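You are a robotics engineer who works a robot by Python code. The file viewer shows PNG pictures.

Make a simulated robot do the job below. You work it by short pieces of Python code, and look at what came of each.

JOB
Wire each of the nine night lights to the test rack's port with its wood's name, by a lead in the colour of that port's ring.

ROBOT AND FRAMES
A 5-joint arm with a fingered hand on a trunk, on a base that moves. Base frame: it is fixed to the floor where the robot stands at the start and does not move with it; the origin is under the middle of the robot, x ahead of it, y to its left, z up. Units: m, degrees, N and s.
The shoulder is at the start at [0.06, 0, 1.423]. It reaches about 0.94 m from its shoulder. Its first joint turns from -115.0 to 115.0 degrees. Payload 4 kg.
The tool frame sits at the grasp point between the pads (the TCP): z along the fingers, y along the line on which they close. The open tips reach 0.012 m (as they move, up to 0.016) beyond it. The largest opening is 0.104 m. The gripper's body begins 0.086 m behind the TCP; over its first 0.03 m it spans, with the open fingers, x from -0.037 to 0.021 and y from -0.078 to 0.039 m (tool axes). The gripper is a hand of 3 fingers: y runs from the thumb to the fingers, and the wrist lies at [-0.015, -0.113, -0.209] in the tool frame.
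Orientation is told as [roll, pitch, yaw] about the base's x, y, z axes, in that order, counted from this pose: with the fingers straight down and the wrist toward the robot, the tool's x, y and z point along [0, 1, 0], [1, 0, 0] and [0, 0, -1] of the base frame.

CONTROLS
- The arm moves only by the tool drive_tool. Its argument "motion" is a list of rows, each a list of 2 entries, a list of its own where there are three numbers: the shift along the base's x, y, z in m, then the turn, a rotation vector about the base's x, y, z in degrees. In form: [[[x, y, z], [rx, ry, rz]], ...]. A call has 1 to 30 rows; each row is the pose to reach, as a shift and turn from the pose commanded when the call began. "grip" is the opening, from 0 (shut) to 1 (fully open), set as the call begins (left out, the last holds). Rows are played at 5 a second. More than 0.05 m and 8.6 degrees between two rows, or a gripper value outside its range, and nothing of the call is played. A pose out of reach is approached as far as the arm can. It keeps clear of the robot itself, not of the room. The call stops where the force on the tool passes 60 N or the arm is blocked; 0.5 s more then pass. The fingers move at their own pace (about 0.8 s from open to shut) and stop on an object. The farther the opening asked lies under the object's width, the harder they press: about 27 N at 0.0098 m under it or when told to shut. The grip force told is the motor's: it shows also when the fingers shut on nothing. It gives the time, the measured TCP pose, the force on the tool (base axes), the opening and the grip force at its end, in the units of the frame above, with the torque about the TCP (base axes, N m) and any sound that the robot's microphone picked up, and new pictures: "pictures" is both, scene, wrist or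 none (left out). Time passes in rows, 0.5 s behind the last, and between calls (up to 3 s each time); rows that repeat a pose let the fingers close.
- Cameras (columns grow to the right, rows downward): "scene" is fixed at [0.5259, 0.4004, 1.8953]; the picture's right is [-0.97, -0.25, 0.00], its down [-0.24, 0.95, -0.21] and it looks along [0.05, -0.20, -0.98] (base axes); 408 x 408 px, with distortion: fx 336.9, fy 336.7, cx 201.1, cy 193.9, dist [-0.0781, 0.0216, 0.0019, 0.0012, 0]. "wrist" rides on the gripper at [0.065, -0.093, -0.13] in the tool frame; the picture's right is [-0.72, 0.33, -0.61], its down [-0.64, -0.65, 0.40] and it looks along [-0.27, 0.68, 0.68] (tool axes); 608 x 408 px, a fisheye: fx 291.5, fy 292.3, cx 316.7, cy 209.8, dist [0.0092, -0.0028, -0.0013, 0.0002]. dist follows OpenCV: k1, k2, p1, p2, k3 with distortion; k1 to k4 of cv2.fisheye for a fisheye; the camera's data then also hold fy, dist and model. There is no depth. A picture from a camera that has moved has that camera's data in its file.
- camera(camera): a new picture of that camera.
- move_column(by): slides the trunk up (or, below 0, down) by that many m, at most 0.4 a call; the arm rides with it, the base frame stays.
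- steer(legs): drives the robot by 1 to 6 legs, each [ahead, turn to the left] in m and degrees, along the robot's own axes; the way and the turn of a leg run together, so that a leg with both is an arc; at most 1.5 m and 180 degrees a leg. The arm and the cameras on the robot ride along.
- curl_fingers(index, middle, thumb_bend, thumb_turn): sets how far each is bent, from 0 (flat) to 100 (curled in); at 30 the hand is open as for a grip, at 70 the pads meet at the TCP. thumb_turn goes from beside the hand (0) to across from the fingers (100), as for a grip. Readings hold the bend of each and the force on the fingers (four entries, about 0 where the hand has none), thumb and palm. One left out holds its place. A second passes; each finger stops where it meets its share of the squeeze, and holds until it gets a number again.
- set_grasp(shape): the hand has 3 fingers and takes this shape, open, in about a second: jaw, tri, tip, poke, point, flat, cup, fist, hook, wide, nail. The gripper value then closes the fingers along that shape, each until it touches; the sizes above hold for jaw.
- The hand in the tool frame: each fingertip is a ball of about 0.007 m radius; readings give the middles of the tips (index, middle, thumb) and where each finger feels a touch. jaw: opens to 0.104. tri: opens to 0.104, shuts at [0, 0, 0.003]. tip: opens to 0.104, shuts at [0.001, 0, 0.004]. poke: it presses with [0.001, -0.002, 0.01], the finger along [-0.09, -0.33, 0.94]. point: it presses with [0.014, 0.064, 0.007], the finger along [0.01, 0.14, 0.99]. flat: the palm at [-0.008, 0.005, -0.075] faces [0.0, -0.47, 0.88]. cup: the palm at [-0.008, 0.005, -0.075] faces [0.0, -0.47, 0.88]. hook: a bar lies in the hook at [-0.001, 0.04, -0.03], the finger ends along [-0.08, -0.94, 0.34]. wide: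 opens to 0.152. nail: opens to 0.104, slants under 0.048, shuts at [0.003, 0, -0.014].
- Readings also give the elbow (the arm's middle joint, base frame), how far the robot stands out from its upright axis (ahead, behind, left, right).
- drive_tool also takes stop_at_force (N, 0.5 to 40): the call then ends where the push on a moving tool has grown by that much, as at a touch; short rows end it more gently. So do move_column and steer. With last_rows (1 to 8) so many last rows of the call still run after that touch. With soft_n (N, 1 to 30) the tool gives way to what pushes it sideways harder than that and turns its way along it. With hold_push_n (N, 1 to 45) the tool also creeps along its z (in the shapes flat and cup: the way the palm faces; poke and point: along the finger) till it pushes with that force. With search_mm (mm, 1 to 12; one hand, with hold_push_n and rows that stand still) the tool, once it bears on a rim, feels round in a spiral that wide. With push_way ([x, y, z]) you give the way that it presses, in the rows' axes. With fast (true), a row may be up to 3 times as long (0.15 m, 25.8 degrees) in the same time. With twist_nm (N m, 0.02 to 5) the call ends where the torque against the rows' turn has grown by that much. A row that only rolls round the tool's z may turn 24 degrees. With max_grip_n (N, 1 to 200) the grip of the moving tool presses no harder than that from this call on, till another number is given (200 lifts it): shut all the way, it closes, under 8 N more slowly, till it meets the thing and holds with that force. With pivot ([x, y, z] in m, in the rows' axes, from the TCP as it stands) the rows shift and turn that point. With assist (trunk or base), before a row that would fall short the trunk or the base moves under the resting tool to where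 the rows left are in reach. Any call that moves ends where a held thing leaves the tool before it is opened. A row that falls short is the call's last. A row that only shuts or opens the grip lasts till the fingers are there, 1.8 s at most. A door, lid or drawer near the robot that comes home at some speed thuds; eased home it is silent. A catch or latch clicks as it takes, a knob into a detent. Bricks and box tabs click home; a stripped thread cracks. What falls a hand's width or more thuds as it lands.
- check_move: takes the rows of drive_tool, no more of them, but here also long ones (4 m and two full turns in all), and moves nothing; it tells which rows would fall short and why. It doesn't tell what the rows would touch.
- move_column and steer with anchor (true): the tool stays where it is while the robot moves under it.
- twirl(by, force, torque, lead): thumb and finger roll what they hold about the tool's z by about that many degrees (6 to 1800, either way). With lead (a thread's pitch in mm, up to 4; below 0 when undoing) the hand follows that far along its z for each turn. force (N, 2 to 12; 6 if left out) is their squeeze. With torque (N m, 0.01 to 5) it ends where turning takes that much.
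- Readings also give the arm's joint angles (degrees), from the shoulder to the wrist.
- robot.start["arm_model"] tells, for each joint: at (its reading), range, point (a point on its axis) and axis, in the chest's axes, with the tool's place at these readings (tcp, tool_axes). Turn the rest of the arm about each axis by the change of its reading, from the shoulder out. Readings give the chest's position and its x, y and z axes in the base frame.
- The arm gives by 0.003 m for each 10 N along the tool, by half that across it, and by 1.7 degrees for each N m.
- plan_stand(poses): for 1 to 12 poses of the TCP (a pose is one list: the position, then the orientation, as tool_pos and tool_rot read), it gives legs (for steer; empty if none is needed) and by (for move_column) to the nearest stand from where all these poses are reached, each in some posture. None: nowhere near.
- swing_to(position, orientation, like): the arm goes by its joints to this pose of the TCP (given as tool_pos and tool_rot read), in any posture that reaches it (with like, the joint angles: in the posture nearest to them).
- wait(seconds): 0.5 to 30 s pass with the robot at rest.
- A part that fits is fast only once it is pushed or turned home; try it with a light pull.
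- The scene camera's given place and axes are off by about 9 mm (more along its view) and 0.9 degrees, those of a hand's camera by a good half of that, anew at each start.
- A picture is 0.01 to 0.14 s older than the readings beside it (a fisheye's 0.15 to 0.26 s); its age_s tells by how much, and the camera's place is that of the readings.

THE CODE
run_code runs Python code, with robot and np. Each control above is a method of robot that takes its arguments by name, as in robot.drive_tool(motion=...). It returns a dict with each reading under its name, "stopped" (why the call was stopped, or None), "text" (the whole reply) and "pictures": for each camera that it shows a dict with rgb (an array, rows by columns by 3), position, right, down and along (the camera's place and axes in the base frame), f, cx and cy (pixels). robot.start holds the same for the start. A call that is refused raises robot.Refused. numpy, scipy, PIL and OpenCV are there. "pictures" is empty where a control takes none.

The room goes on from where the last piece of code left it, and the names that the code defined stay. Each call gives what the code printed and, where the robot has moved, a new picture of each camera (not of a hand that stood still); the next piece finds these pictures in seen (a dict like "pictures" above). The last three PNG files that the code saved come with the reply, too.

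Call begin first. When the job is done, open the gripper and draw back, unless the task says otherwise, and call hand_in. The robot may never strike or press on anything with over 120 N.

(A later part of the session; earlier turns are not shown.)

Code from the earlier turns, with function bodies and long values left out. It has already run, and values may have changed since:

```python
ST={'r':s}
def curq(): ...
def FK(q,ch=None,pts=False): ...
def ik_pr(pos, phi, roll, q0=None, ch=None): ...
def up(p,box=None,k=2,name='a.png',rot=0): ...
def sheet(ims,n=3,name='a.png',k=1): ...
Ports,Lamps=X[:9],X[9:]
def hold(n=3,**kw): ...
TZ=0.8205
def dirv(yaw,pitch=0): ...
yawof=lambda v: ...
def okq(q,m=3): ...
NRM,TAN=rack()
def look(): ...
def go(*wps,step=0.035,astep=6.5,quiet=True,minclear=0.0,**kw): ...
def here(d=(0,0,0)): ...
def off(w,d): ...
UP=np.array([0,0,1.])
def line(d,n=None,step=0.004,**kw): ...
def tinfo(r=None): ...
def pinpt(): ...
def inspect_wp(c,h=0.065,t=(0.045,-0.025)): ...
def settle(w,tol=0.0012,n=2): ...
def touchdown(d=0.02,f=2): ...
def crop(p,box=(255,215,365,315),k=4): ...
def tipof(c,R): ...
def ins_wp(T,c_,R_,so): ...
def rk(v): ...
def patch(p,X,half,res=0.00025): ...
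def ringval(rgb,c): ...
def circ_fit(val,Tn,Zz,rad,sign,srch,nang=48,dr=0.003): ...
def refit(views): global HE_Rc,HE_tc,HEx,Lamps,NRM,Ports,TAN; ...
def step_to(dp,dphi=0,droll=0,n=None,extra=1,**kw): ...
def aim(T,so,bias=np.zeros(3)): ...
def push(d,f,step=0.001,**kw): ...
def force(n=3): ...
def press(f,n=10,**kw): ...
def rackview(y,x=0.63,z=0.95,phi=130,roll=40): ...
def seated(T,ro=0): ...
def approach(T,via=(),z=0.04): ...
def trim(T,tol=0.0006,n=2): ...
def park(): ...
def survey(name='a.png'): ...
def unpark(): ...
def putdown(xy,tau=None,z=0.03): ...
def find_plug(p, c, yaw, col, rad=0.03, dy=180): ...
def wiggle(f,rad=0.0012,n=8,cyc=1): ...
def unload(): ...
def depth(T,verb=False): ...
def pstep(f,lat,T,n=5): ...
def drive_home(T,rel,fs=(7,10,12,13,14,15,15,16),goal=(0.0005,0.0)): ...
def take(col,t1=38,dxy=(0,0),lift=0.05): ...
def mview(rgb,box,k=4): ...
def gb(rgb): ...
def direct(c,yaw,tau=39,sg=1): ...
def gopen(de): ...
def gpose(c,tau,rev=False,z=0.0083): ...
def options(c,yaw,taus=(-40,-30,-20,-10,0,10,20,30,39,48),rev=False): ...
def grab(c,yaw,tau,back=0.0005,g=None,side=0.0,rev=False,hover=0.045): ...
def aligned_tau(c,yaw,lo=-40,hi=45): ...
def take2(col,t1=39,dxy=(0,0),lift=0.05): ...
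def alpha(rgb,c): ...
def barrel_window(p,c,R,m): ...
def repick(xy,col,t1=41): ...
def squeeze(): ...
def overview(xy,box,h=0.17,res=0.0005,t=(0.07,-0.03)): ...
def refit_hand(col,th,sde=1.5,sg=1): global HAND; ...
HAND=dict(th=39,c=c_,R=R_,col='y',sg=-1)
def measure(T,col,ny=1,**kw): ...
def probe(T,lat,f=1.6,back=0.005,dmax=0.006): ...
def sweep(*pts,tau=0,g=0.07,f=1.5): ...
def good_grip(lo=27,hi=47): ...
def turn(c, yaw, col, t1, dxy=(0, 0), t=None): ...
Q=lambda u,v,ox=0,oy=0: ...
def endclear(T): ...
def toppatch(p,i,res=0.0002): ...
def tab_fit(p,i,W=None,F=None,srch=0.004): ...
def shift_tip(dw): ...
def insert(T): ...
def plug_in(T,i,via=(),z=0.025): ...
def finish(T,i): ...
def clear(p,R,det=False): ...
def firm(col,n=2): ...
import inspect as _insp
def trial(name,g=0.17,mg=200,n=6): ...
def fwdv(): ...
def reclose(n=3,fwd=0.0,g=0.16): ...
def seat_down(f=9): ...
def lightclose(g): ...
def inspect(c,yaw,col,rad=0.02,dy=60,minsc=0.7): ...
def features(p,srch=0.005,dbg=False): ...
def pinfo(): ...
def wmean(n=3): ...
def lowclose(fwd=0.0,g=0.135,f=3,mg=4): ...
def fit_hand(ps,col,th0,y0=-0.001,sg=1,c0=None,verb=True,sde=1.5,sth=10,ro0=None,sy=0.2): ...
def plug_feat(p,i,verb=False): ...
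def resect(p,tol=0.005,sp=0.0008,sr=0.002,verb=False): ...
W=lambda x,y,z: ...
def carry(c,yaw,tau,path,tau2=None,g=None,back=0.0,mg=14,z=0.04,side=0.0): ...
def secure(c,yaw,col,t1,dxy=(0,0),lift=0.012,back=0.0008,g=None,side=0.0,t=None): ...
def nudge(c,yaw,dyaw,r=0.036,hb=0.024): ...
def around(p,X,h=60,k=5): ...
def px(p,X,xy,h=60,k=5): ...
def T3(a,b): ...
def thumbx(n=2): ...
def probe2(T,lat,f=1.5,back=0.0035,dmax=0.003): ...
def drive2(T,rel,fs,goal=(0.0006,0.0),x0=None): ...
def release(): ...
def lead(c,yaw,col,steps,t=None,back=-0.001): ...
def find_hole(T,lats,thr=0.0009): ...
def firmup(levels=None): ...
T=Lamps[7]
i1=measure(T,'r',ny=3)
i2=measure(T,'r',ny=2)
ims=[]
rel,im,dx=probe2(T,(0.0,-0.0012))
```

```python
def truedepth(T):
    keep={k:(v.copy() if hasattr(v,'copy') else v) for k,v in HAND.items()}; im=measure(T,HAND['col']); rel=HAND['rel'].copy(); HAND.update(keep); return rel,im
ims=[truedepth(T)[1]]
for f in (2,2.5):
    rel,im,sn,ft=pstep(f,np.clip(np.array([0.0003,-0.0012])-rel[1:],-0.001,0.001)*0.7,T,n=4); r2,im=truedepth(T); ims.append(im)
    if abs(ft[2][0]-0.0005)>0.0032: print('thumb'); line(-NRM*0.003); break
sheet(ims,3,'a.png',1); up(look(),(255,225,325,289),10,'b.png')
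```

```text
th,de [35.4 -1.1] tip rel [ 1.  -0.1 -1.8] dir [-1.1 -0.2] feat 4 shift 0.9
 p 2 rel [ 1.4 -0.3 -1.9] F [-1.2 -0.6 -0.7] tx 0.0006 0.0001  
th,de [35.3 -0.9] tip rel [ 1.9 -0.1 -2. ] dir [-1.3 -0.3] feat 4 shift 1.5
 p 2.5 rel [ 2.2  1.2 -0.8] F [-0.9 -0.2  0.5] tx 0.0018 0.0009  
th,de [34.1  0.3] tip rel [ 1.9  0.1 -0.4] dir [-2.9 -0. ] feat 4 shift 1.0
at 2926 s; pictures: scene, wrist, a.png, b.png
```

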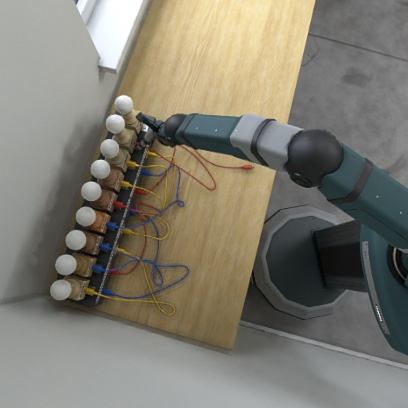

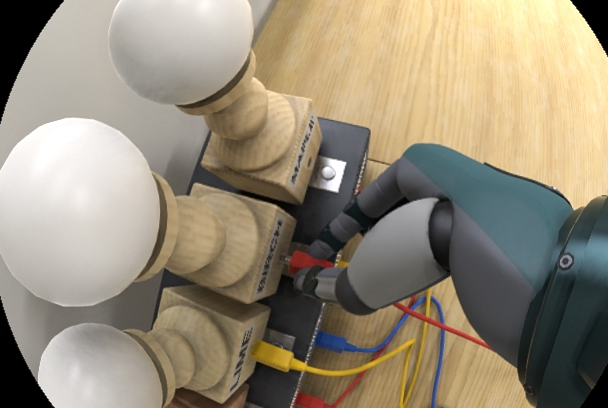

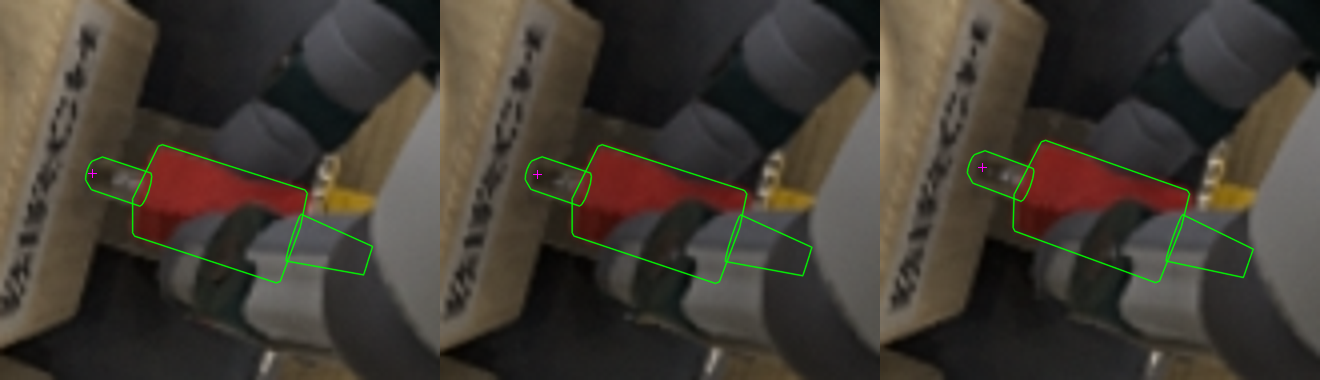

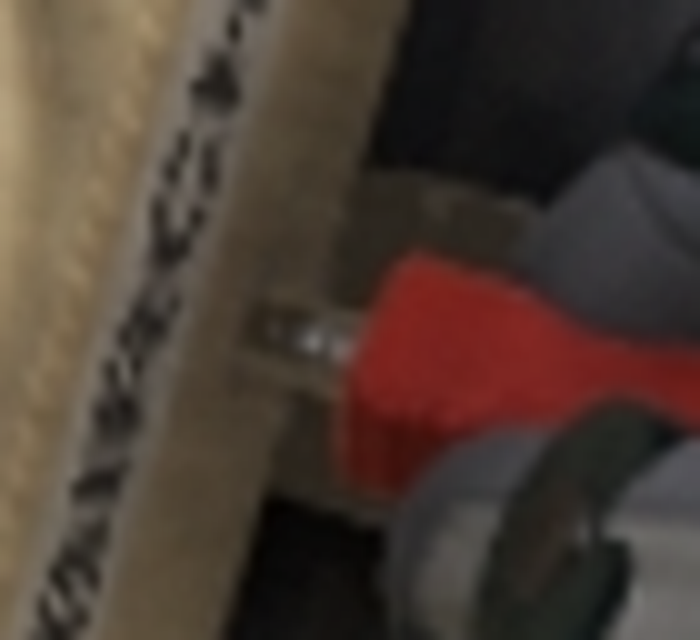

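```python
st,rel,ims=drive2(T,rel,(3,4,5,6,8,10,12,13,14,15,15),goal=(0.0006,-0.0009)); print(st,ST['r']['grip_force']); unload(); ims=ims[-5:]
if st=='snap': release(); ims.append(finish(T,16))
sheet(ims,3,'a.png',1)
```

```text
p 3 rel [ 3.   0.3 -0.5] F [-2.7  0.9 -0.1] tx 0.0014 0.0007  
 p 4 rel [ 3.7  0.4 -0.9] F [-3.6 -0.7  0.2] tx 0.0014 -0.0003  
 p 5 rel [ 4.1  0.5 -0.8] F [-5.  -0.4 -0.1] tx 0.0014 -0.0003  
 p 6 rel [ 4.7  0.9 -1. ] F [-5.2 -1.2  0.3] tx 0.0014 -0.0003  
 p 8 rel [ 5.8  0.5 -0.9] F [-5.9 -1.6 -0.6] tx 0.0014 -0.0003  
 p 10 rel [ 6.8  0.5 -0.8] F [-10.2  -0.5   1.5] tx 0.0014 -0.0003  
 p 12 rel [ 7.4  0.8 -0.6] F [-10.6  -0.6   0.6] tx 0.0014 -0.0003  
 p 13 rel [10.4  0.6 -1.1] F [-8.4 -0.4  1.9] tx 0.0014 -0.0003  snap
 p 13 rel [11.5  0.2  0.2] F [-12.5   0.2   3.3] tx 0.0014 -0.0003  
snap 27.5
unloaded [-0.9 -0.3  0.4]
at 2954 s; pictures: scene, wrist, a.png
```

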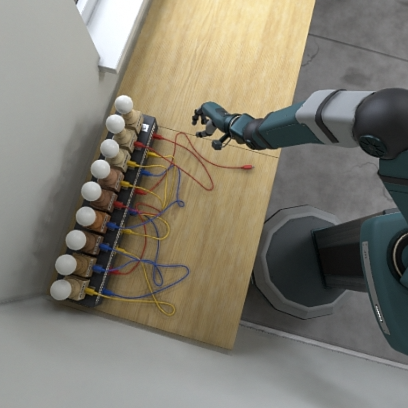

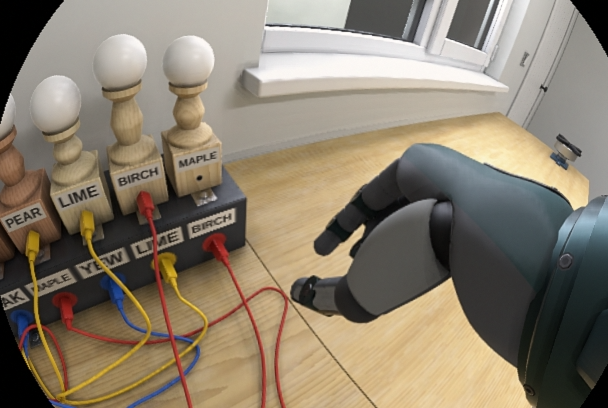

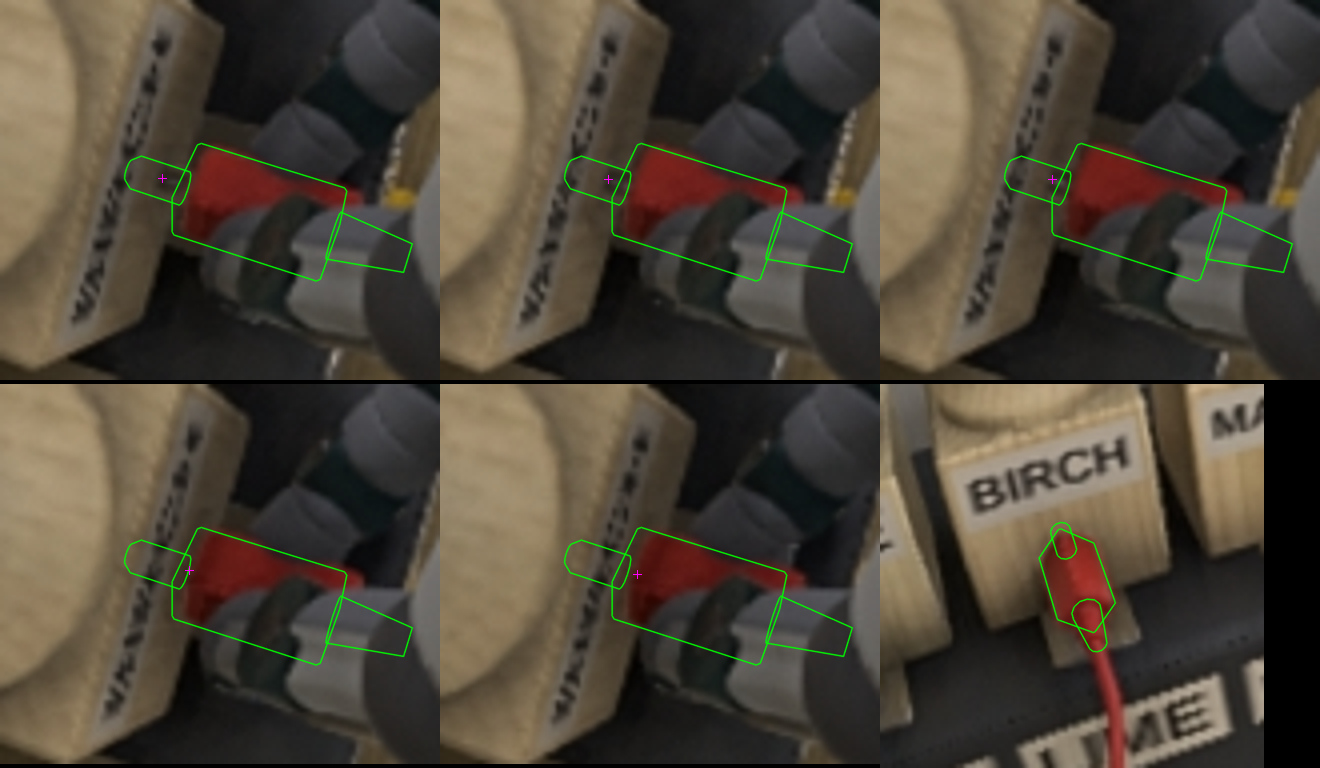

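```python
img,pr=overview(np.array([0.53,0.06,0]),(0.38,0.80,-0.15,0.27),h=0.15,res=0.0006); up(img,None,1,'b.png')
c,yaw,p=inspect(np.array([0.442,0.058,0]),197,'r',0.012,25); print(options(c,yaw,(20,30,33,36,39),rev=True)); print([gpose(c,t,True)[1].round() for t in (30,33,36)])
```

```text
plug [0.4382 0.054  0.8257] 196.9 d-psi 227 score 0.95 rms 0.09
[(20, -23, np.True_, 0.011), (30, -15, np.True_, 0.01), (33, -12, np.True_, 0.01), (36, -10, np.True_, 0.01), (39, -9, np.True_, 0.009)]
[array([  49.,   86.,   53.,   87., -136.]), array([  48.,   89.,   49.,   91., -133.]), array([  48.,   91.,   44.,   95., -130.])]
at 2959 s; pictures: scene, wrist, b.png
```

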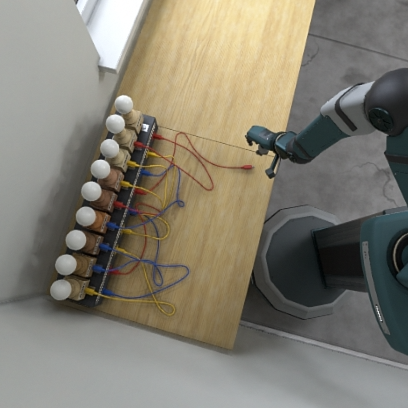

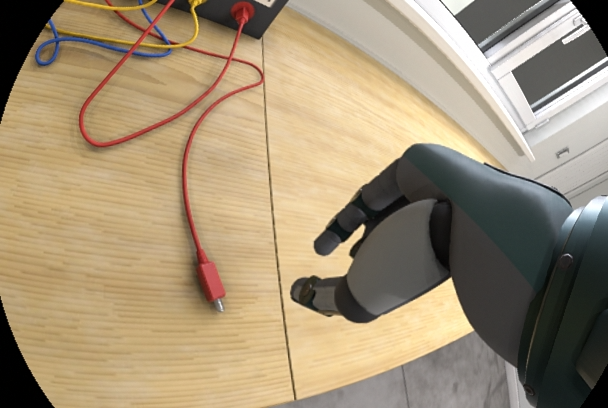

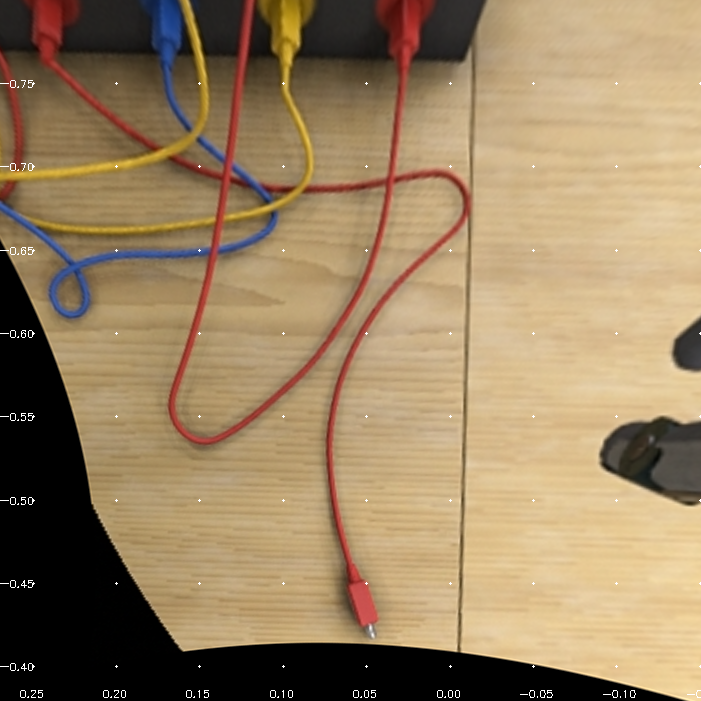

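```python
p=look()
w,q,h,ok,R=gpose(c-dirv(yaw)*0.001,36,True); print(w,q,h,ok)
print(here(),curq())
for pt in [([0.45,0.05,0.93],160,-30),([0.44,0.05,0.92],195,-90),off(w,UP*0.06),off(w,UP*0.04),off(w,UP*0.016)]:
    q_,e=ik_pr(np.array(pt[0]),pt[1],pt[2]); print(pt,np.round(q_,1),e,okq(q_,2))
from PIL import Image
Image.fromarray(p['rgb']).resize((1216,816),Image.LANCZOS).save('a.png')
```

```text
(array([0.441 , 0.0552, 0.8316]), np.float64(229.75322852406748), np.float64(-129.6380846545568)) [  48.2138   91.6577   43.27     94.8256 -129.6381] -152.58456924428552 True
(array([0.4348, 0.0056, 0.8868]), np.float64(143.0), np.float64(-0.3)) [ 60.4  51.4 124.3 -32.7  -0.3]
([0.45, 0.05, 0.93], 160, -30) [ 52.4  42.8 117.9  -0.8 -30. ] 2.9149656642736853e-13 True
([0.44, 0.05, 0.92], 195, -90) [ 49.1  55.5  92.5  47.  -90. ] 1.3323133226117352e-12 True
(array([0.441 , 0.0552, 0.8916]), np.float64(229.75322852406748), np.float64(-129.6380846545568)) [  48.2   81.    54.7   94.1 -129.6] 3.8663589060760325e-15 True
(array([0.441 , 0.0552, 0.8716]), np.float64(229.75322852406748), np.float64(-129.6380846545568)) [  48.2   84.3   51.5   94.  -129.6] 4.891944070022919e-14 True
(array([0.441 , 0.0552, 0.8476]), np.float64(229.75322852406748), np.float64(-129.6380846545568)) [  48.2   88.5   46.9   94.3 -129.6] 4.6438985846762e-12 True
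at 2959 s; pictures: scene, wrist, a.png
```

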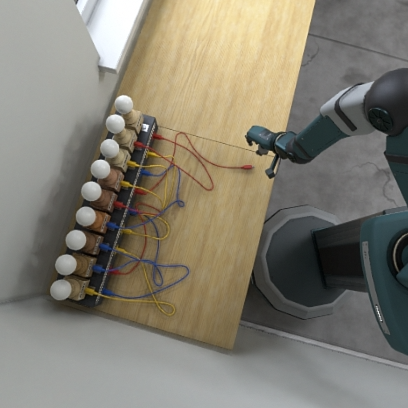

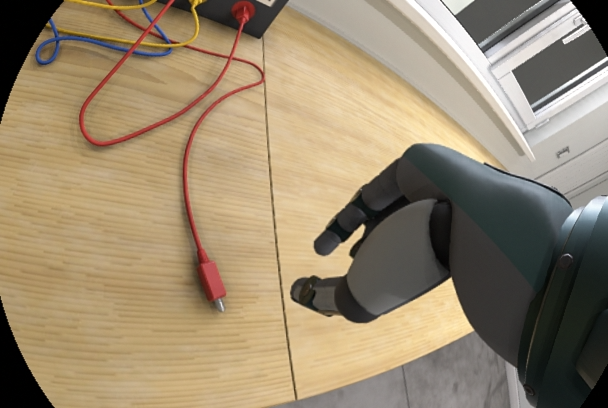

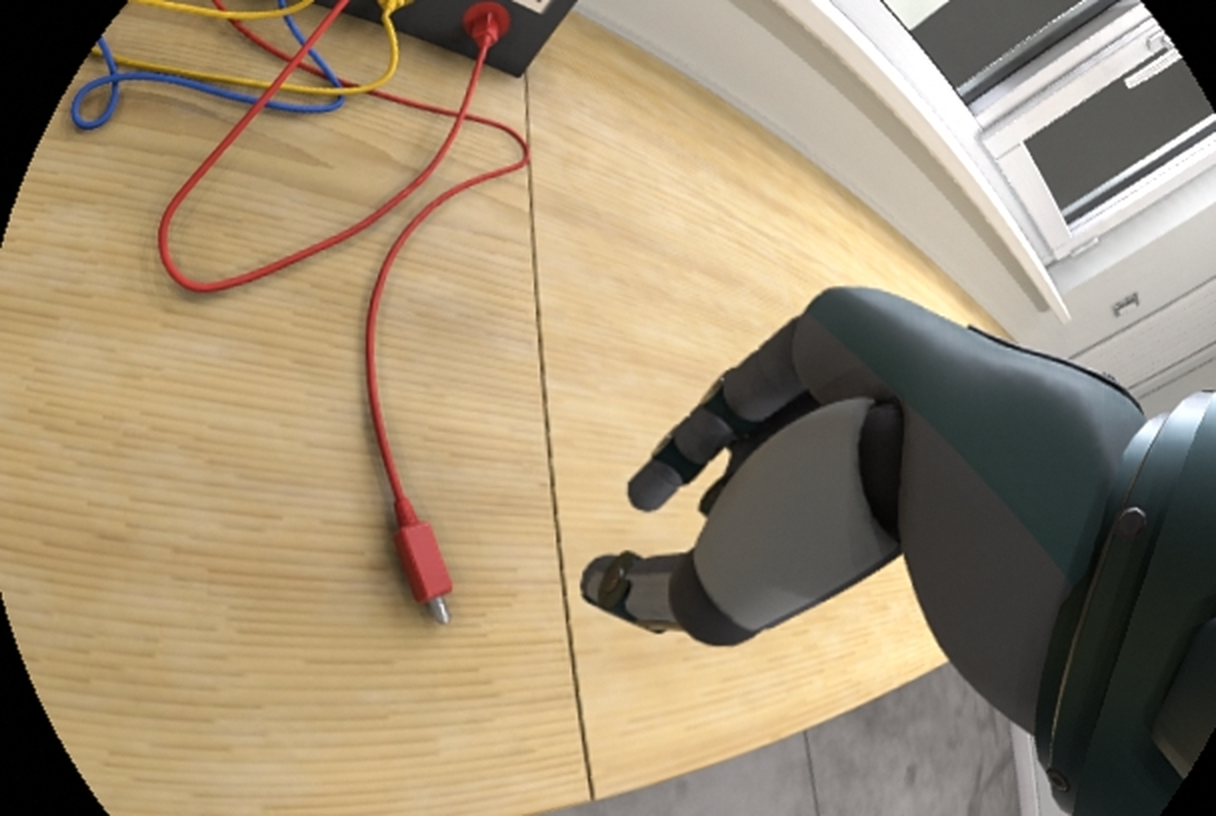

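```python
go((np.array([0.45,0.05,0.93]),160,-30),(np.array([0.44,0.05,0.92]),195,-90),off(w,UP*0.05),grip=0.2)
go(off(w,UP*0.016)); settle(off(w,UP*0.016))
p=look()
print('pin',pinpt(), 'c',c)
tinfo()
Image.fromarray(p['rgb'][150:380,180:460]).resize((1120,920),Image.LANCZOS).save('a.png')
```

```text
pin [0.4389 0.055  0.844 ] c [0.4382 0.054  0.8257]
  w 0.0221 gf 0.0 ff [0.1, 0.1, 0.1, 0.0, 0.1, 0.0] tips [0.0001, 0.0174, 0.0045] [0.0, -0.0185, 0.0033] touch None F [-0.3, 0.2, 0.1] pos [0.4407, 0.0559, 0.8468]
at 2969 s; pictures: scene, wrist, a.png
```

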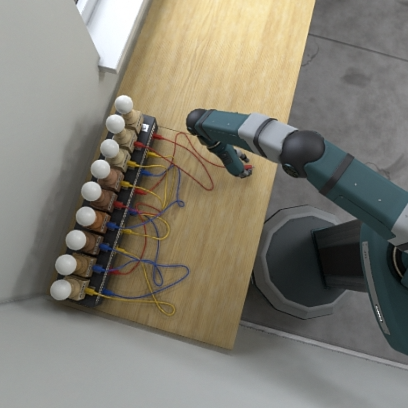

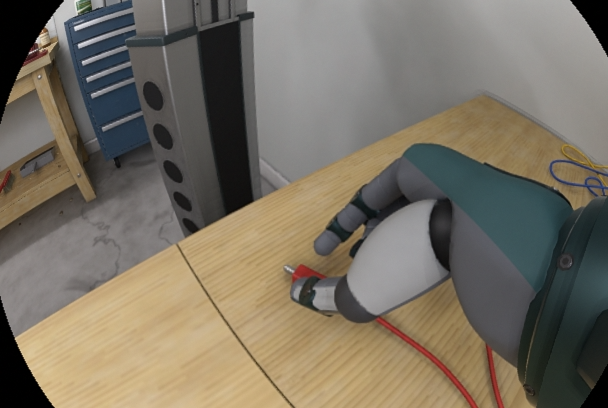

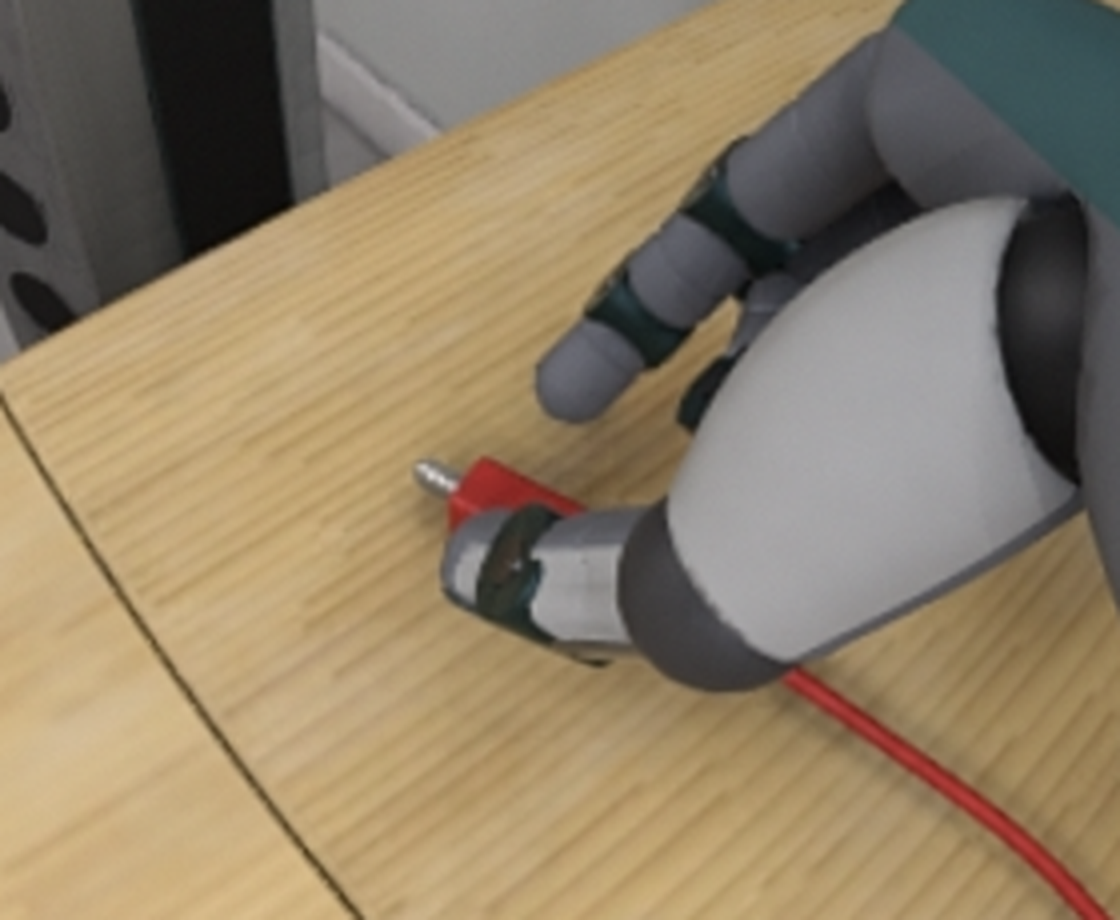

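```python
r=touchdown(0.022); print('touch h',(pinpt()[2]-TZ)*1e3,(pinpt()-c)[:2]*1e3,r['stopped'])
p=look(); Image.fromarray(p['rgb'][200:340,240:400]).resize((960,840),Image.LANCZOS).save('a.png')
tinfo()
```

```text
touch h 10.168457770517003 [1.9764 1.3643] stopped in row 9: the force on the tool changed by as much as was asked; the commanded pose now lies on the row's line, as far along as the tool got
  w 0.0222 gf 0.0 ff [0.1, 0.1, 0.1, 0.0, 1.0, 0.1] tips [0.0001, 0.0174, 0.0045] [0.0004, -0.0185, 0.0031] touch [None, None, [-0.0064, -0.02, 0.0122]] F [-0.8, 0.5, 2.2] pos [0.4421, 0.0561, 0.8337]
at 2971 s; pictures: scene, wrist, a.png
```

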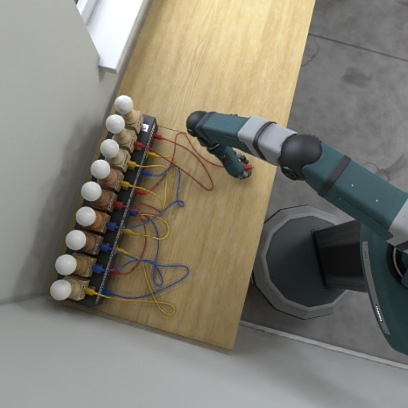

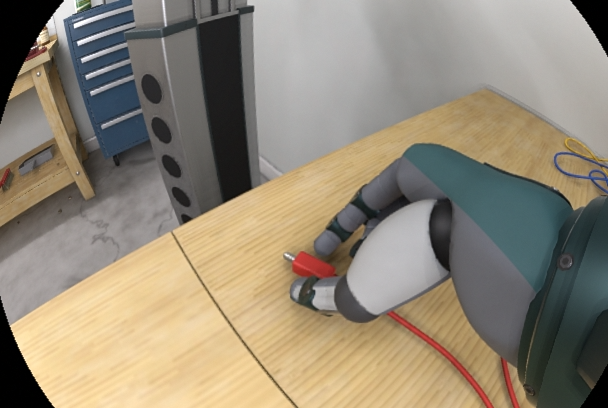

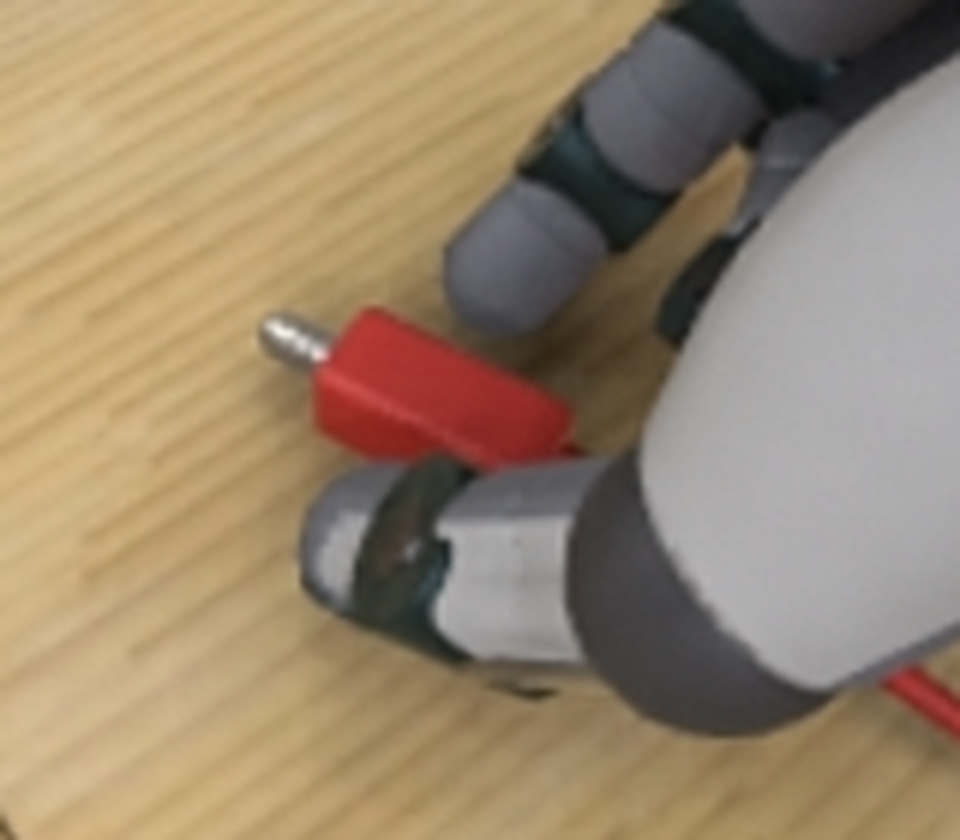

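```python
hold(8,grip=0.0,max_grip_n=6); tinfo()
ims=[refit_hand('r',34)]; print(np.round(pinfo(),1))
firmup(); tinfo()
line(UP*0.012,step=0.004); ims.append(refit_hand('r',HAND['th'])); tinfo(); print(np.round(pinfo(),1),HAND['th'])
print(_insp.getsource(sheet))
sheet(ims,'a.png') if True else None
```

```text
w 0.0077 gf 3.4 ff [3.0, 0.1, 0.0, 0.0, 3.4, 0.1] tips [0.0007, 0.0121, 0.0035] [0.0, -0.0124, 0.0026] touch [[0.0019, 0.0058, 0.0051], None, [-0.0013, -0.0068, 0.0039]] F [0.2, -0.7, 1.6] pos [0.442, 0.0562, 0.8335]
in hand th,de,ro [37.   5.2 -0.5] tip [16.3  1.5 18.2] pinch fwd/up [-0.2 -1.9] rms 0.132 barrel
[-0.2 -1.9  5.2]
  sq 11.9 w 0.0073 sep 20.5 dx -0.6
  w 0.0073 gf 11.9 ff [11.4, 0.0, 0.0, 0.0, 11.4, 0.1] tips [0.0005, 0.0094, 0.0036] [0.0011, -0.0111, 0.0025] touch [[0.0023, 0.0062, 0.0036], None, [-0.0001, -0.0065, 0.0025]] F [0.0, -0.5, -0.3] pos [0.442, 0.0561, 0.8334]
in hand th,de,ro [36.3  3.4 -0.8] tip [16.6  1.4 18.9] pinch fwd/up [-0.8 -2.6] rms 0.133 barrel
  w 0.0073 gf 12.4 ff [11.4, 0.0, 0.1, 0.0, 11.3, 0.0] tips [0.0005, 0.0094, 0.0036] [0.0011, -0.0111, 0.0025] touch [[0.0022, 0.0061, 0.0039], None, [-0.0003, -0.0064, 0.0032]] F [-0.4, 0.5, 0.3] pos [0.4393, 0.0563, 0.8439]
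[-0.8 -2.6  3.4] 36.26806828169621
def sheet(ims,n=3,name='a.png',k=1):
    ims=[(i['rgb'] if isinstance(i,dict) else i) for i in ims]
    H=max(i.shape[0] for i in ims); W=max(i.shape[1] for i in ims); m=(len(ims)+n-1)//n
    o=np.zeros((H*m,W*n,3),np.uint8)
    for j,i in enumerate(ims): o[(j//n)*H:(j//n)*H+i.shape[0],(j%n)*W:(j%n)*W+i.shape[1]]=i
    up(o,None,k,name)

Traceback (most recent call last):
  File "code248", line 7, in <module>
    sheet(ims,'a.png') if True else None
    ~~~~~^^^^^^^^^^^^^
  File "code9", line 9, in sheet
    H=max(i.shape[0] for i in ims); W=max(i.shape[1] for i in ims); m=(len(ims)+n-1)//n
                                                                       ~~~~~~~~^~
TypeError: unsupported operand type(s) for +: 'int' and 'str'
at 2979 s; pictures: scene, wrist
```

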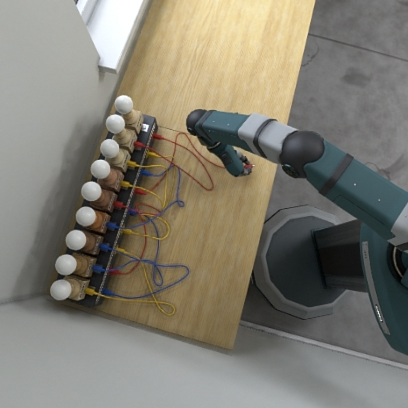

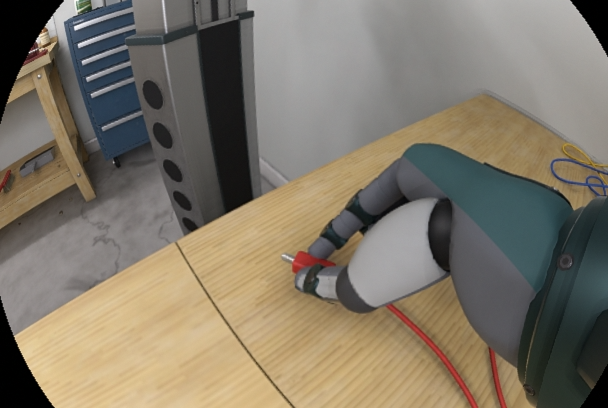

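```python
sheet(ims,2)
path=[([0.435,0.045,0.885],222,-122),([0.43,0.02,0.885],205,-100),([0.435,-0.01,0.885],175,-55),([0.46,-0.04,0.885],150,0),([0.51,-0.05,0.89],142,45),([0.58,-0.03,0.91],145,80),([0.66,0.02,0.95],150,92)]
for P,ph,ro in path:
    q_,e=ik_pr(np.array(P),ph,ro); pp,RR=FK(q_); d=RR@HAND['R'][:,0]
    print(P,np.round(q_),e<1e-4,okq(q_,2),'heading',round(yawof(d)),'elev',round(np.degrees(np.arcsin(d[2]))),'clear',np.round(clear(pp,RR),3))
T=Lamps[8].copy(); print(T); endclear(T); print(ins_wp(T,HAND['c'],HAND['R'],0.015))
```

```text
[0.435, 0.045, 0.885] [  50.   76.   64.   82. -122.] True True heading -163 elev -2 clear 0.059
[0.43, 0.02, 0.885] [  53.   66.   79.   60. -100.] True True heading 177 elev -9 clear 0.052
[0.435, -0.01, 0.885] [ 58.  55.  99.  21. -55.] True True heading 131 elev -35 clear 0.05
[0.46, -0.04, 0.885] [ 63.  53. 111. -14.   0.] True True heading 52 elev -36 clear 0.062
[0.51, -0.05, 0.89] [ 63.  56. 110. -24.  45.] True True heading 14 elev -11 clear 0.066
[0.58, -0.03, 0.91] [ 57.  57. 103. -14.  80.] True True heading -7 elev 0 clear 0.078
[0.66, 0.02, 0.95] [49. 56. 92.  3. 92.] True True heading -9 elev -2 clear 0.109
[0.7973 0.0333 0.9239]
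[45. 74. 57. 16. 88.] {'table': (0.0944, 0), 'rack': (0.0089, 0), 'lamps': (0.0105, 0), 'bulbs': (0.0559, 7), 'wall': (0.5316, 12), 'plugs': (0.0432, 5)}
(array([0.7576, 0.0317, 0.9286]), np.float64(147.18354561774618), np.float64(87.33212245814865))
at 2979 s; pictures: a.png
```

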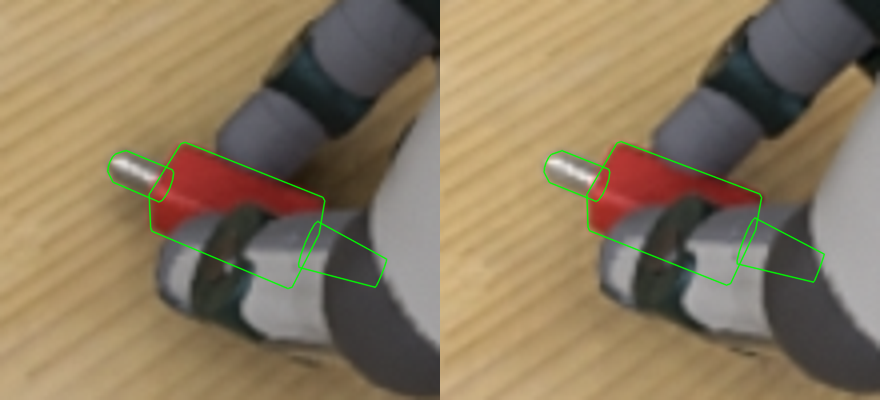

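```python
path=[([0.447,0.056,0.88],222,-122),([0.455,0.06,0.89],205,-100),([0.475,0.065,0.895],175,-55),([0.50,0.06,0.90],150,0)]
ims=[]
for P,ph,ro in path:
    r=go((np.array(P),ph,ro),step=0.015,astep=5); hold(1)
    ims.append(refit_hand('r',HAND['th'])); r=ST['r']; print(r['width'],r['grip_force'],r['finger forces'],r['ft_force'])
    if r['finger forces'][0]<5 or abs(pinfo()[2])>14 or abs(pinfo()[1])>4.5: print('STOP'); break
sheet(ims,2)
```

```text
in hand th,de,ro [35.4  3.9 -0.6] tip [17.   1.8 19. ] pinch fwd/up [-1.2 -2.8] rms 0.131 barrel
0.0073 12.2 [11.2, 0.0, 0.0, 0.0, 11.1, 0.1] [-0.2, 0.6, 0.1]
in hand th,de,ro [35.2  3.9 -1. ] tip [17.1  1.7 18.8] pinch fwd/up [-1.1 -2.7] rms 0.101 barrel
0.0073 12.2 [10.9, 0.1, 0.1, 0.0, 10.9, 0.0] [0.4, -1.3, -0.2]
in hand th,de,ro [36.2  3.  -0.7] tip [16.9  1.2 18.9] pinch fwd/up [-1.  -2.4] rms 0.104 barrel
0.0073 11.9 [11.0, 0.0, 0.0, 0.0, 10.9, 0.0] [0.3, 0.1, 0.1]
in hand th,de,ro [34.5  1.   0.4] tip [17.8  0.2 18.2] pinch fwd/up [-1.2 -2. ] rms 0.076 
0.0073 12.1 [10.9, 0.0, 0.0, 0.0, 10.8, 0.0] [-0.7, 1.0, 0.3]
at 2995 s; pictures: scene, wrist, a.png
```

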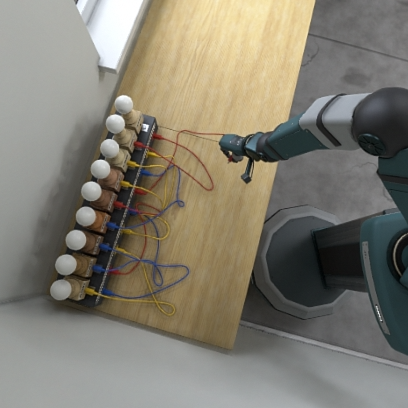

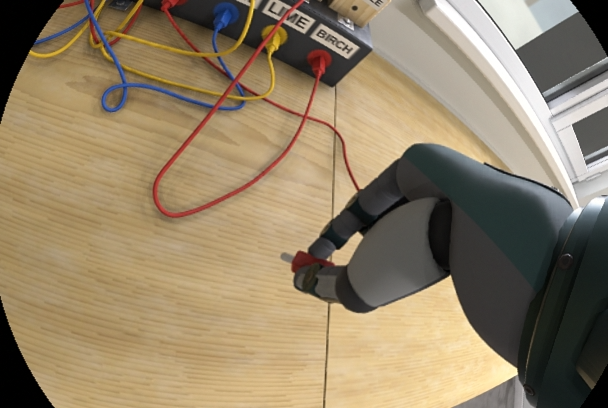

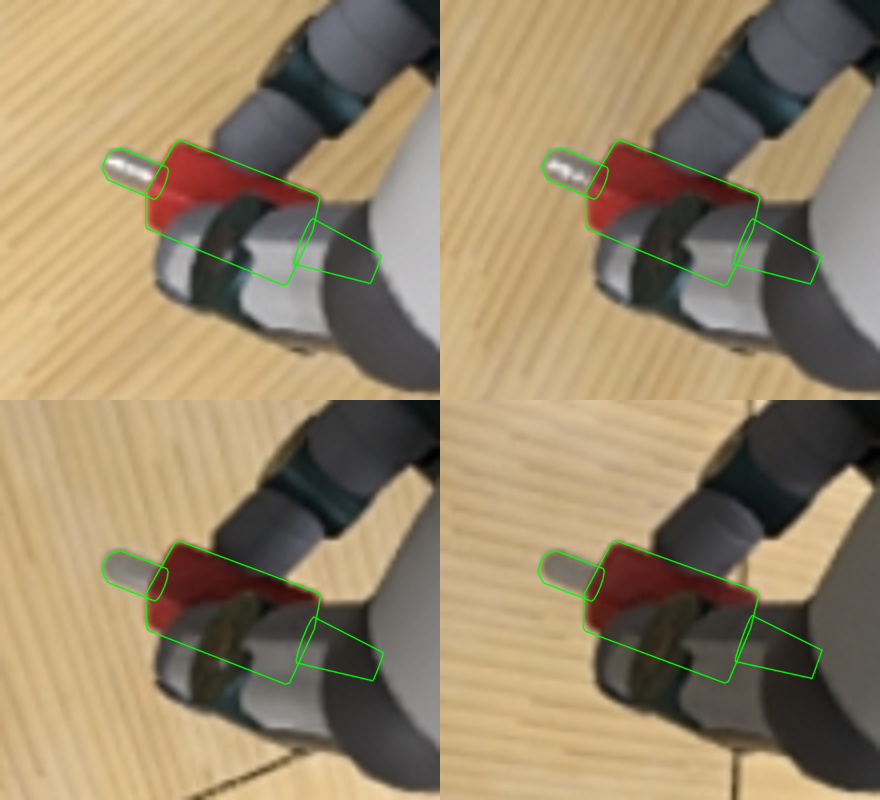

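```python
path=[([0.54,0.045,0.905],142,45),([0.59,0.035,0.92],145,80),([0.66,0.028,0.945],148,87)]
ims=[]
for P,ph,ro in path:
    r=go((np.array(P),ph,ro),step=0.015,astep=5); hold(1)
    ims.append(refit_hand('r',HAND['th'])); r=ST['r']; print(r['width'],r['grip_force'],r['finger forces'],r['ft_force'])
    if r['finger forces'][0]<5 or abs(pinfo()[2])>14 or abs(pinfo()[1])>4.5: print('STOP'); break
sheet(ims,2)
```

```text
in hand th,de,ro [32.5  0.7  0.3] tip [18.2  0.6 18.1] pinch fwd/up [-1.5 -2.5] rms 0.082 
0.0073 12.0 [10.8, 0.0, 0.0, 0.0, 10.8, 0.0] [-0.3, 0.4, -0.2]
in hand th,de,ro [35.5  3.3  0.8] tip [17.6  1.  18.2] pinch fwd/up [-1.2 -1.8] rms 0.132 barrel
0.0073 12.4 [10.8, 0.0, 0.1, 0.0, 10.8, 0.0] [-0.3, -0.9, -0.4]
in hand th,de,ro [36.   3.6  1.3] tip [17.4  1.4 18.7] pinch fwd/up [-1.3 -2.1] rms 0.187 barrel
0.0073 12.3 [10.9, 0.0, 0.1, 0.0, 10.8, 0.1] [0.8, 0.1, 0.1]
at 3007 s; pictures: scene, wrist, a.png
```

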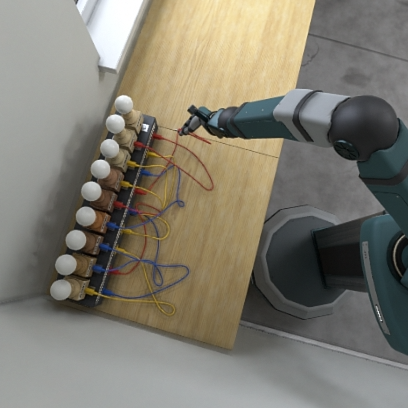

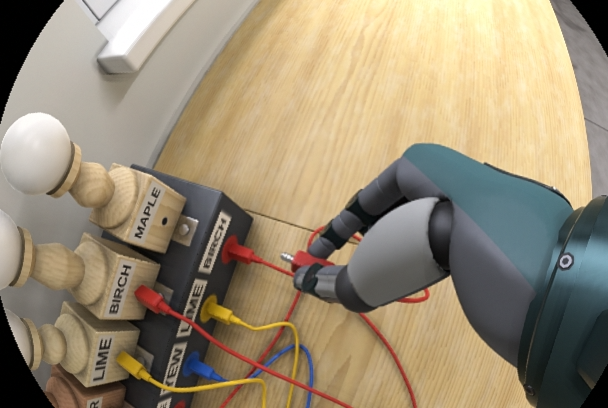

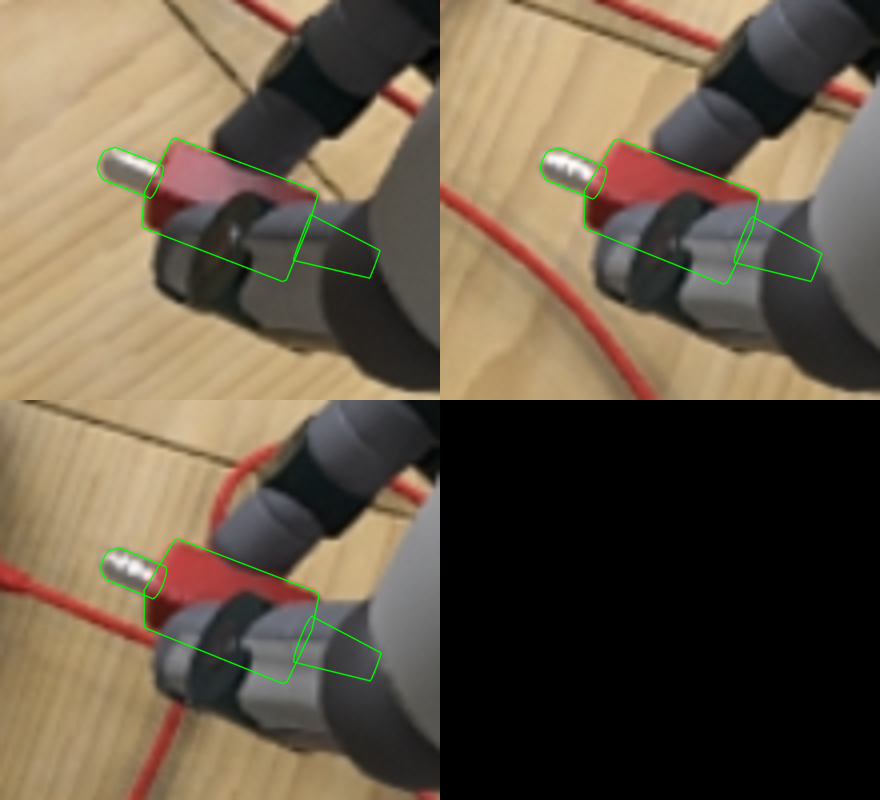

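```python
T=Lamps[8].copy(); endclear(T)
ims=approach(T,z=0.015); ims.append(measure(T,'r',ny=3)); tinfo(); sheet(ims,2)
```

```text
[45. 74. 57. 17. 88.] {'table': (0.094, 0), 'rack': (0.0085, 0), 'lamps': (0.0108, 0), 'bulbs': (0.056, 7), 'wall': (0.5319, 12), 'plugs': (0.0429, 5)}
F [-0.5 -0.1 -0.8]
Traceback (most recent call last):
  File "code157", line 5, in resect
    o=features(shift(p,d),tol)
  File "code144", line 3, in features
    o=_features(p,srch)
  File "code36", line 33, in features
    if i<9: r=circ_fit(ringval(im,PC[i]),Tn,Zz,RR,1,srch,dr=0.004)
              ~~~~~~~~^^^^^^^^^^^^^^^^^^^^^^^^^^^^^^^^^^^^^^^^^^^^
  File "code36", line 13, in circ_fit
    yy,xx=np.mgrid[:n,:n]; rr=np.hypot(xx-c0,yy-c0)*res; ker=((rr<rad)&(rr>rad-min(dr,rad))).astype(float); k2=((rr>rad)&(rr<rad+dr*0.7)).astype(float); ker=ker/ker.sum()-k2/k2.sum()
                                                               ^^^^^^
ValueError: operands could not be broadcast together with shapes (121,121) (3,3)
at 3010 s; pictures: scene, wrist
```

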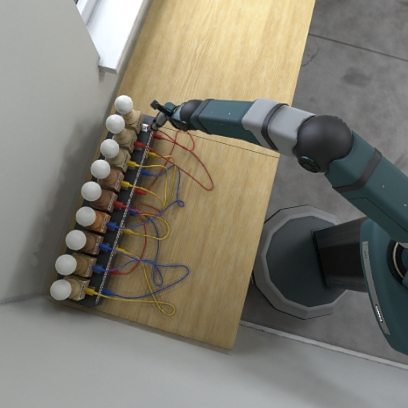

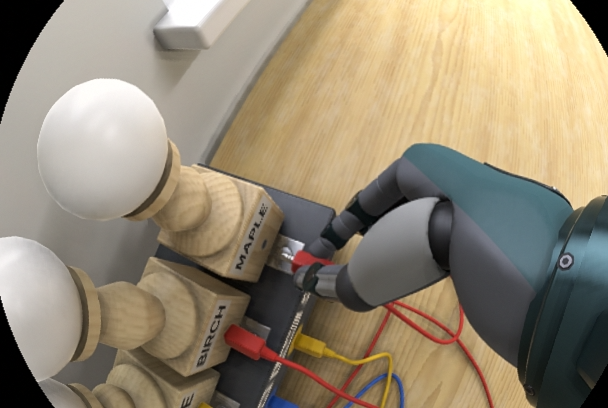

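```python
RR=0.0147
ims=[measure(T,'r',ny=3)]; tinfo()
sheet(ims,1,k=2)
```

```text
th,de [33.5  1.3] tip rel [-13.5   2.5   0.4] dir [0.7 3.1] feat 3 shift 1.3
  w 0.0059 gf 12.2 ff [11.2, 0.0, 0.0, 0.1, 11.1, 0.0] tips [0.0013, 0.0114, 0.0047] [0.0011, -0.0107, 0.0026] touch [[0.0021, 0.0065, 0.0041], None, [0.0011, -0.0048, 0.0027]] F [0.2, 0.0, -0.7] pos [0.757, 0.0333, 0.9287]
at 3012 s; pictures: scene, wrist, a.png
```

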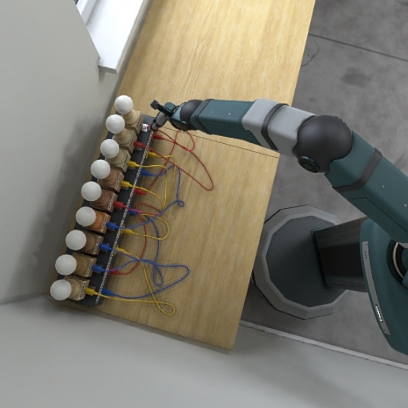

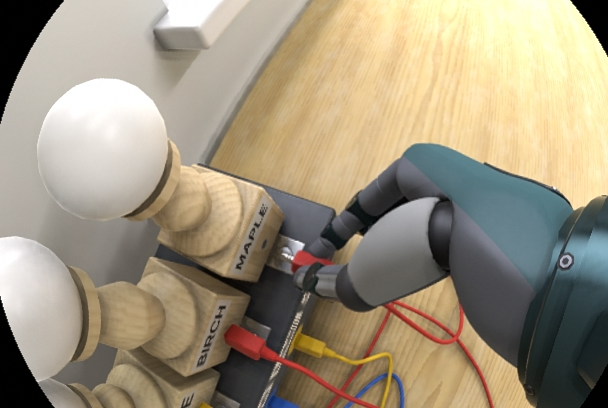

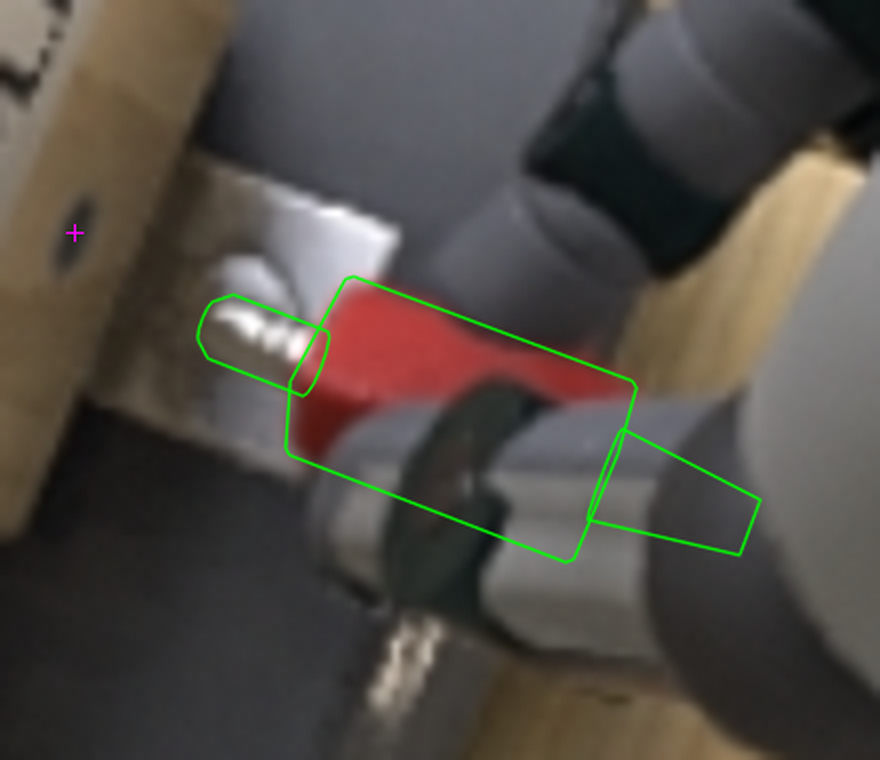

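```python
ims=[]
for i in range(3):
    p=look(); tinfo(); ims.append(np.array(Image.fromarray(p['rgb'][225:305,265:355]).resize((450,400),Image.BICUBIC)))
    hold(2); tinfo()
ims.append(measure(T,'r',ny=2))
sheet(ims,2)
```

```text
w 0.0059 gf 12.2 ff [11.3, 0.0, 0.0, 0.0, 11.1, 0.0] tips [0.0013, 0.0114, 0.0047] [0.0011, -0.0107, 0.0026] touch [[0.0014, 0.0067, 0.0042], None, [0.0012, -0.0055, 0.0028]] F [0.5, 0.1, -0.7] pos [0.7569, 0.0333, 0.9287]
  w 0.0058 gf 12.0 ff [11.0, 0.0, 0.0, 0.1, 10.9, 0.0] tips [0.0013, 0.0114, 0.0047] [-0.0006, -0.0113, 0.0027] touch [[0.0015, 0.007, 0.0036], None, [0.0002, -0.0046, 0.0034]] F [-0.4, -0.5, 0.2] pos [0.7569, 0.0333, 0.9287]
  w 0.0058 gf 12.2 ff [11.0, 0.1, 0.0, 0.0, 10.9, 0.0] tips [0.0013, 0.0114, 0.0047] [-0.0006, -0.0113, 0.0027] touch [[0.0005, 0.0065, 0.0039], None, [0.0003, -0.0044, 0.0023]] F [-0.4, -0.1, -0.7] pos [0.7569, 0.0332, 0.9287]
  w 0.0058 gf 12.2 ff [11.0, 0.1, 0.0, 0.0, 11.1, 0.0] tips [0.0013, 0.0114, 0.0047] [-0.0006, -0.0113, 0.0027] touch [[0.0016, 0.0067, 0.0048], None, [-0.0006, -0.0045, 0.0035]] F [0.8, -0.5, -0.1] pos [0.7569, 0.0333, 0.9287]
  w 0.0058 gf 12.4 ff [11.0, 0.0, 0.1, 0.0, 11.0, 0.0] tips [0.0013, 0.0114, 0.0047] [-0.0006, -0.0113, 0.0027] touch [[0.0011, 0.0078, 0.0038], None, [0.0005, -0.0054, 0.0026]] F [-0.6, -0.3, -0.3] pos [0.7569, 0.0333, 0.9287]
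  w 0.0058 gf 12.2 ff [10.9, 0.0, 0.0, 0.0, 10.9, 0.0] tips [0.0013, 0.0114, 0.0047] [0.0011, -0.0104, 0.0026] touch [[0.001, 0.0072, 0.0037], None, [-0.0003, -0.0048, 0.0036]] F [-0.3, -0.5, 0.3] pos [0.7569, 0.0333, 0.9287]
th,de [35.1  0.6] tip rel [-13.9   3.1  -0.1] dir [2.1 2. ] feat 3 shift 1.3
at 3016 s; pictures: scene, wrist, a.png
```

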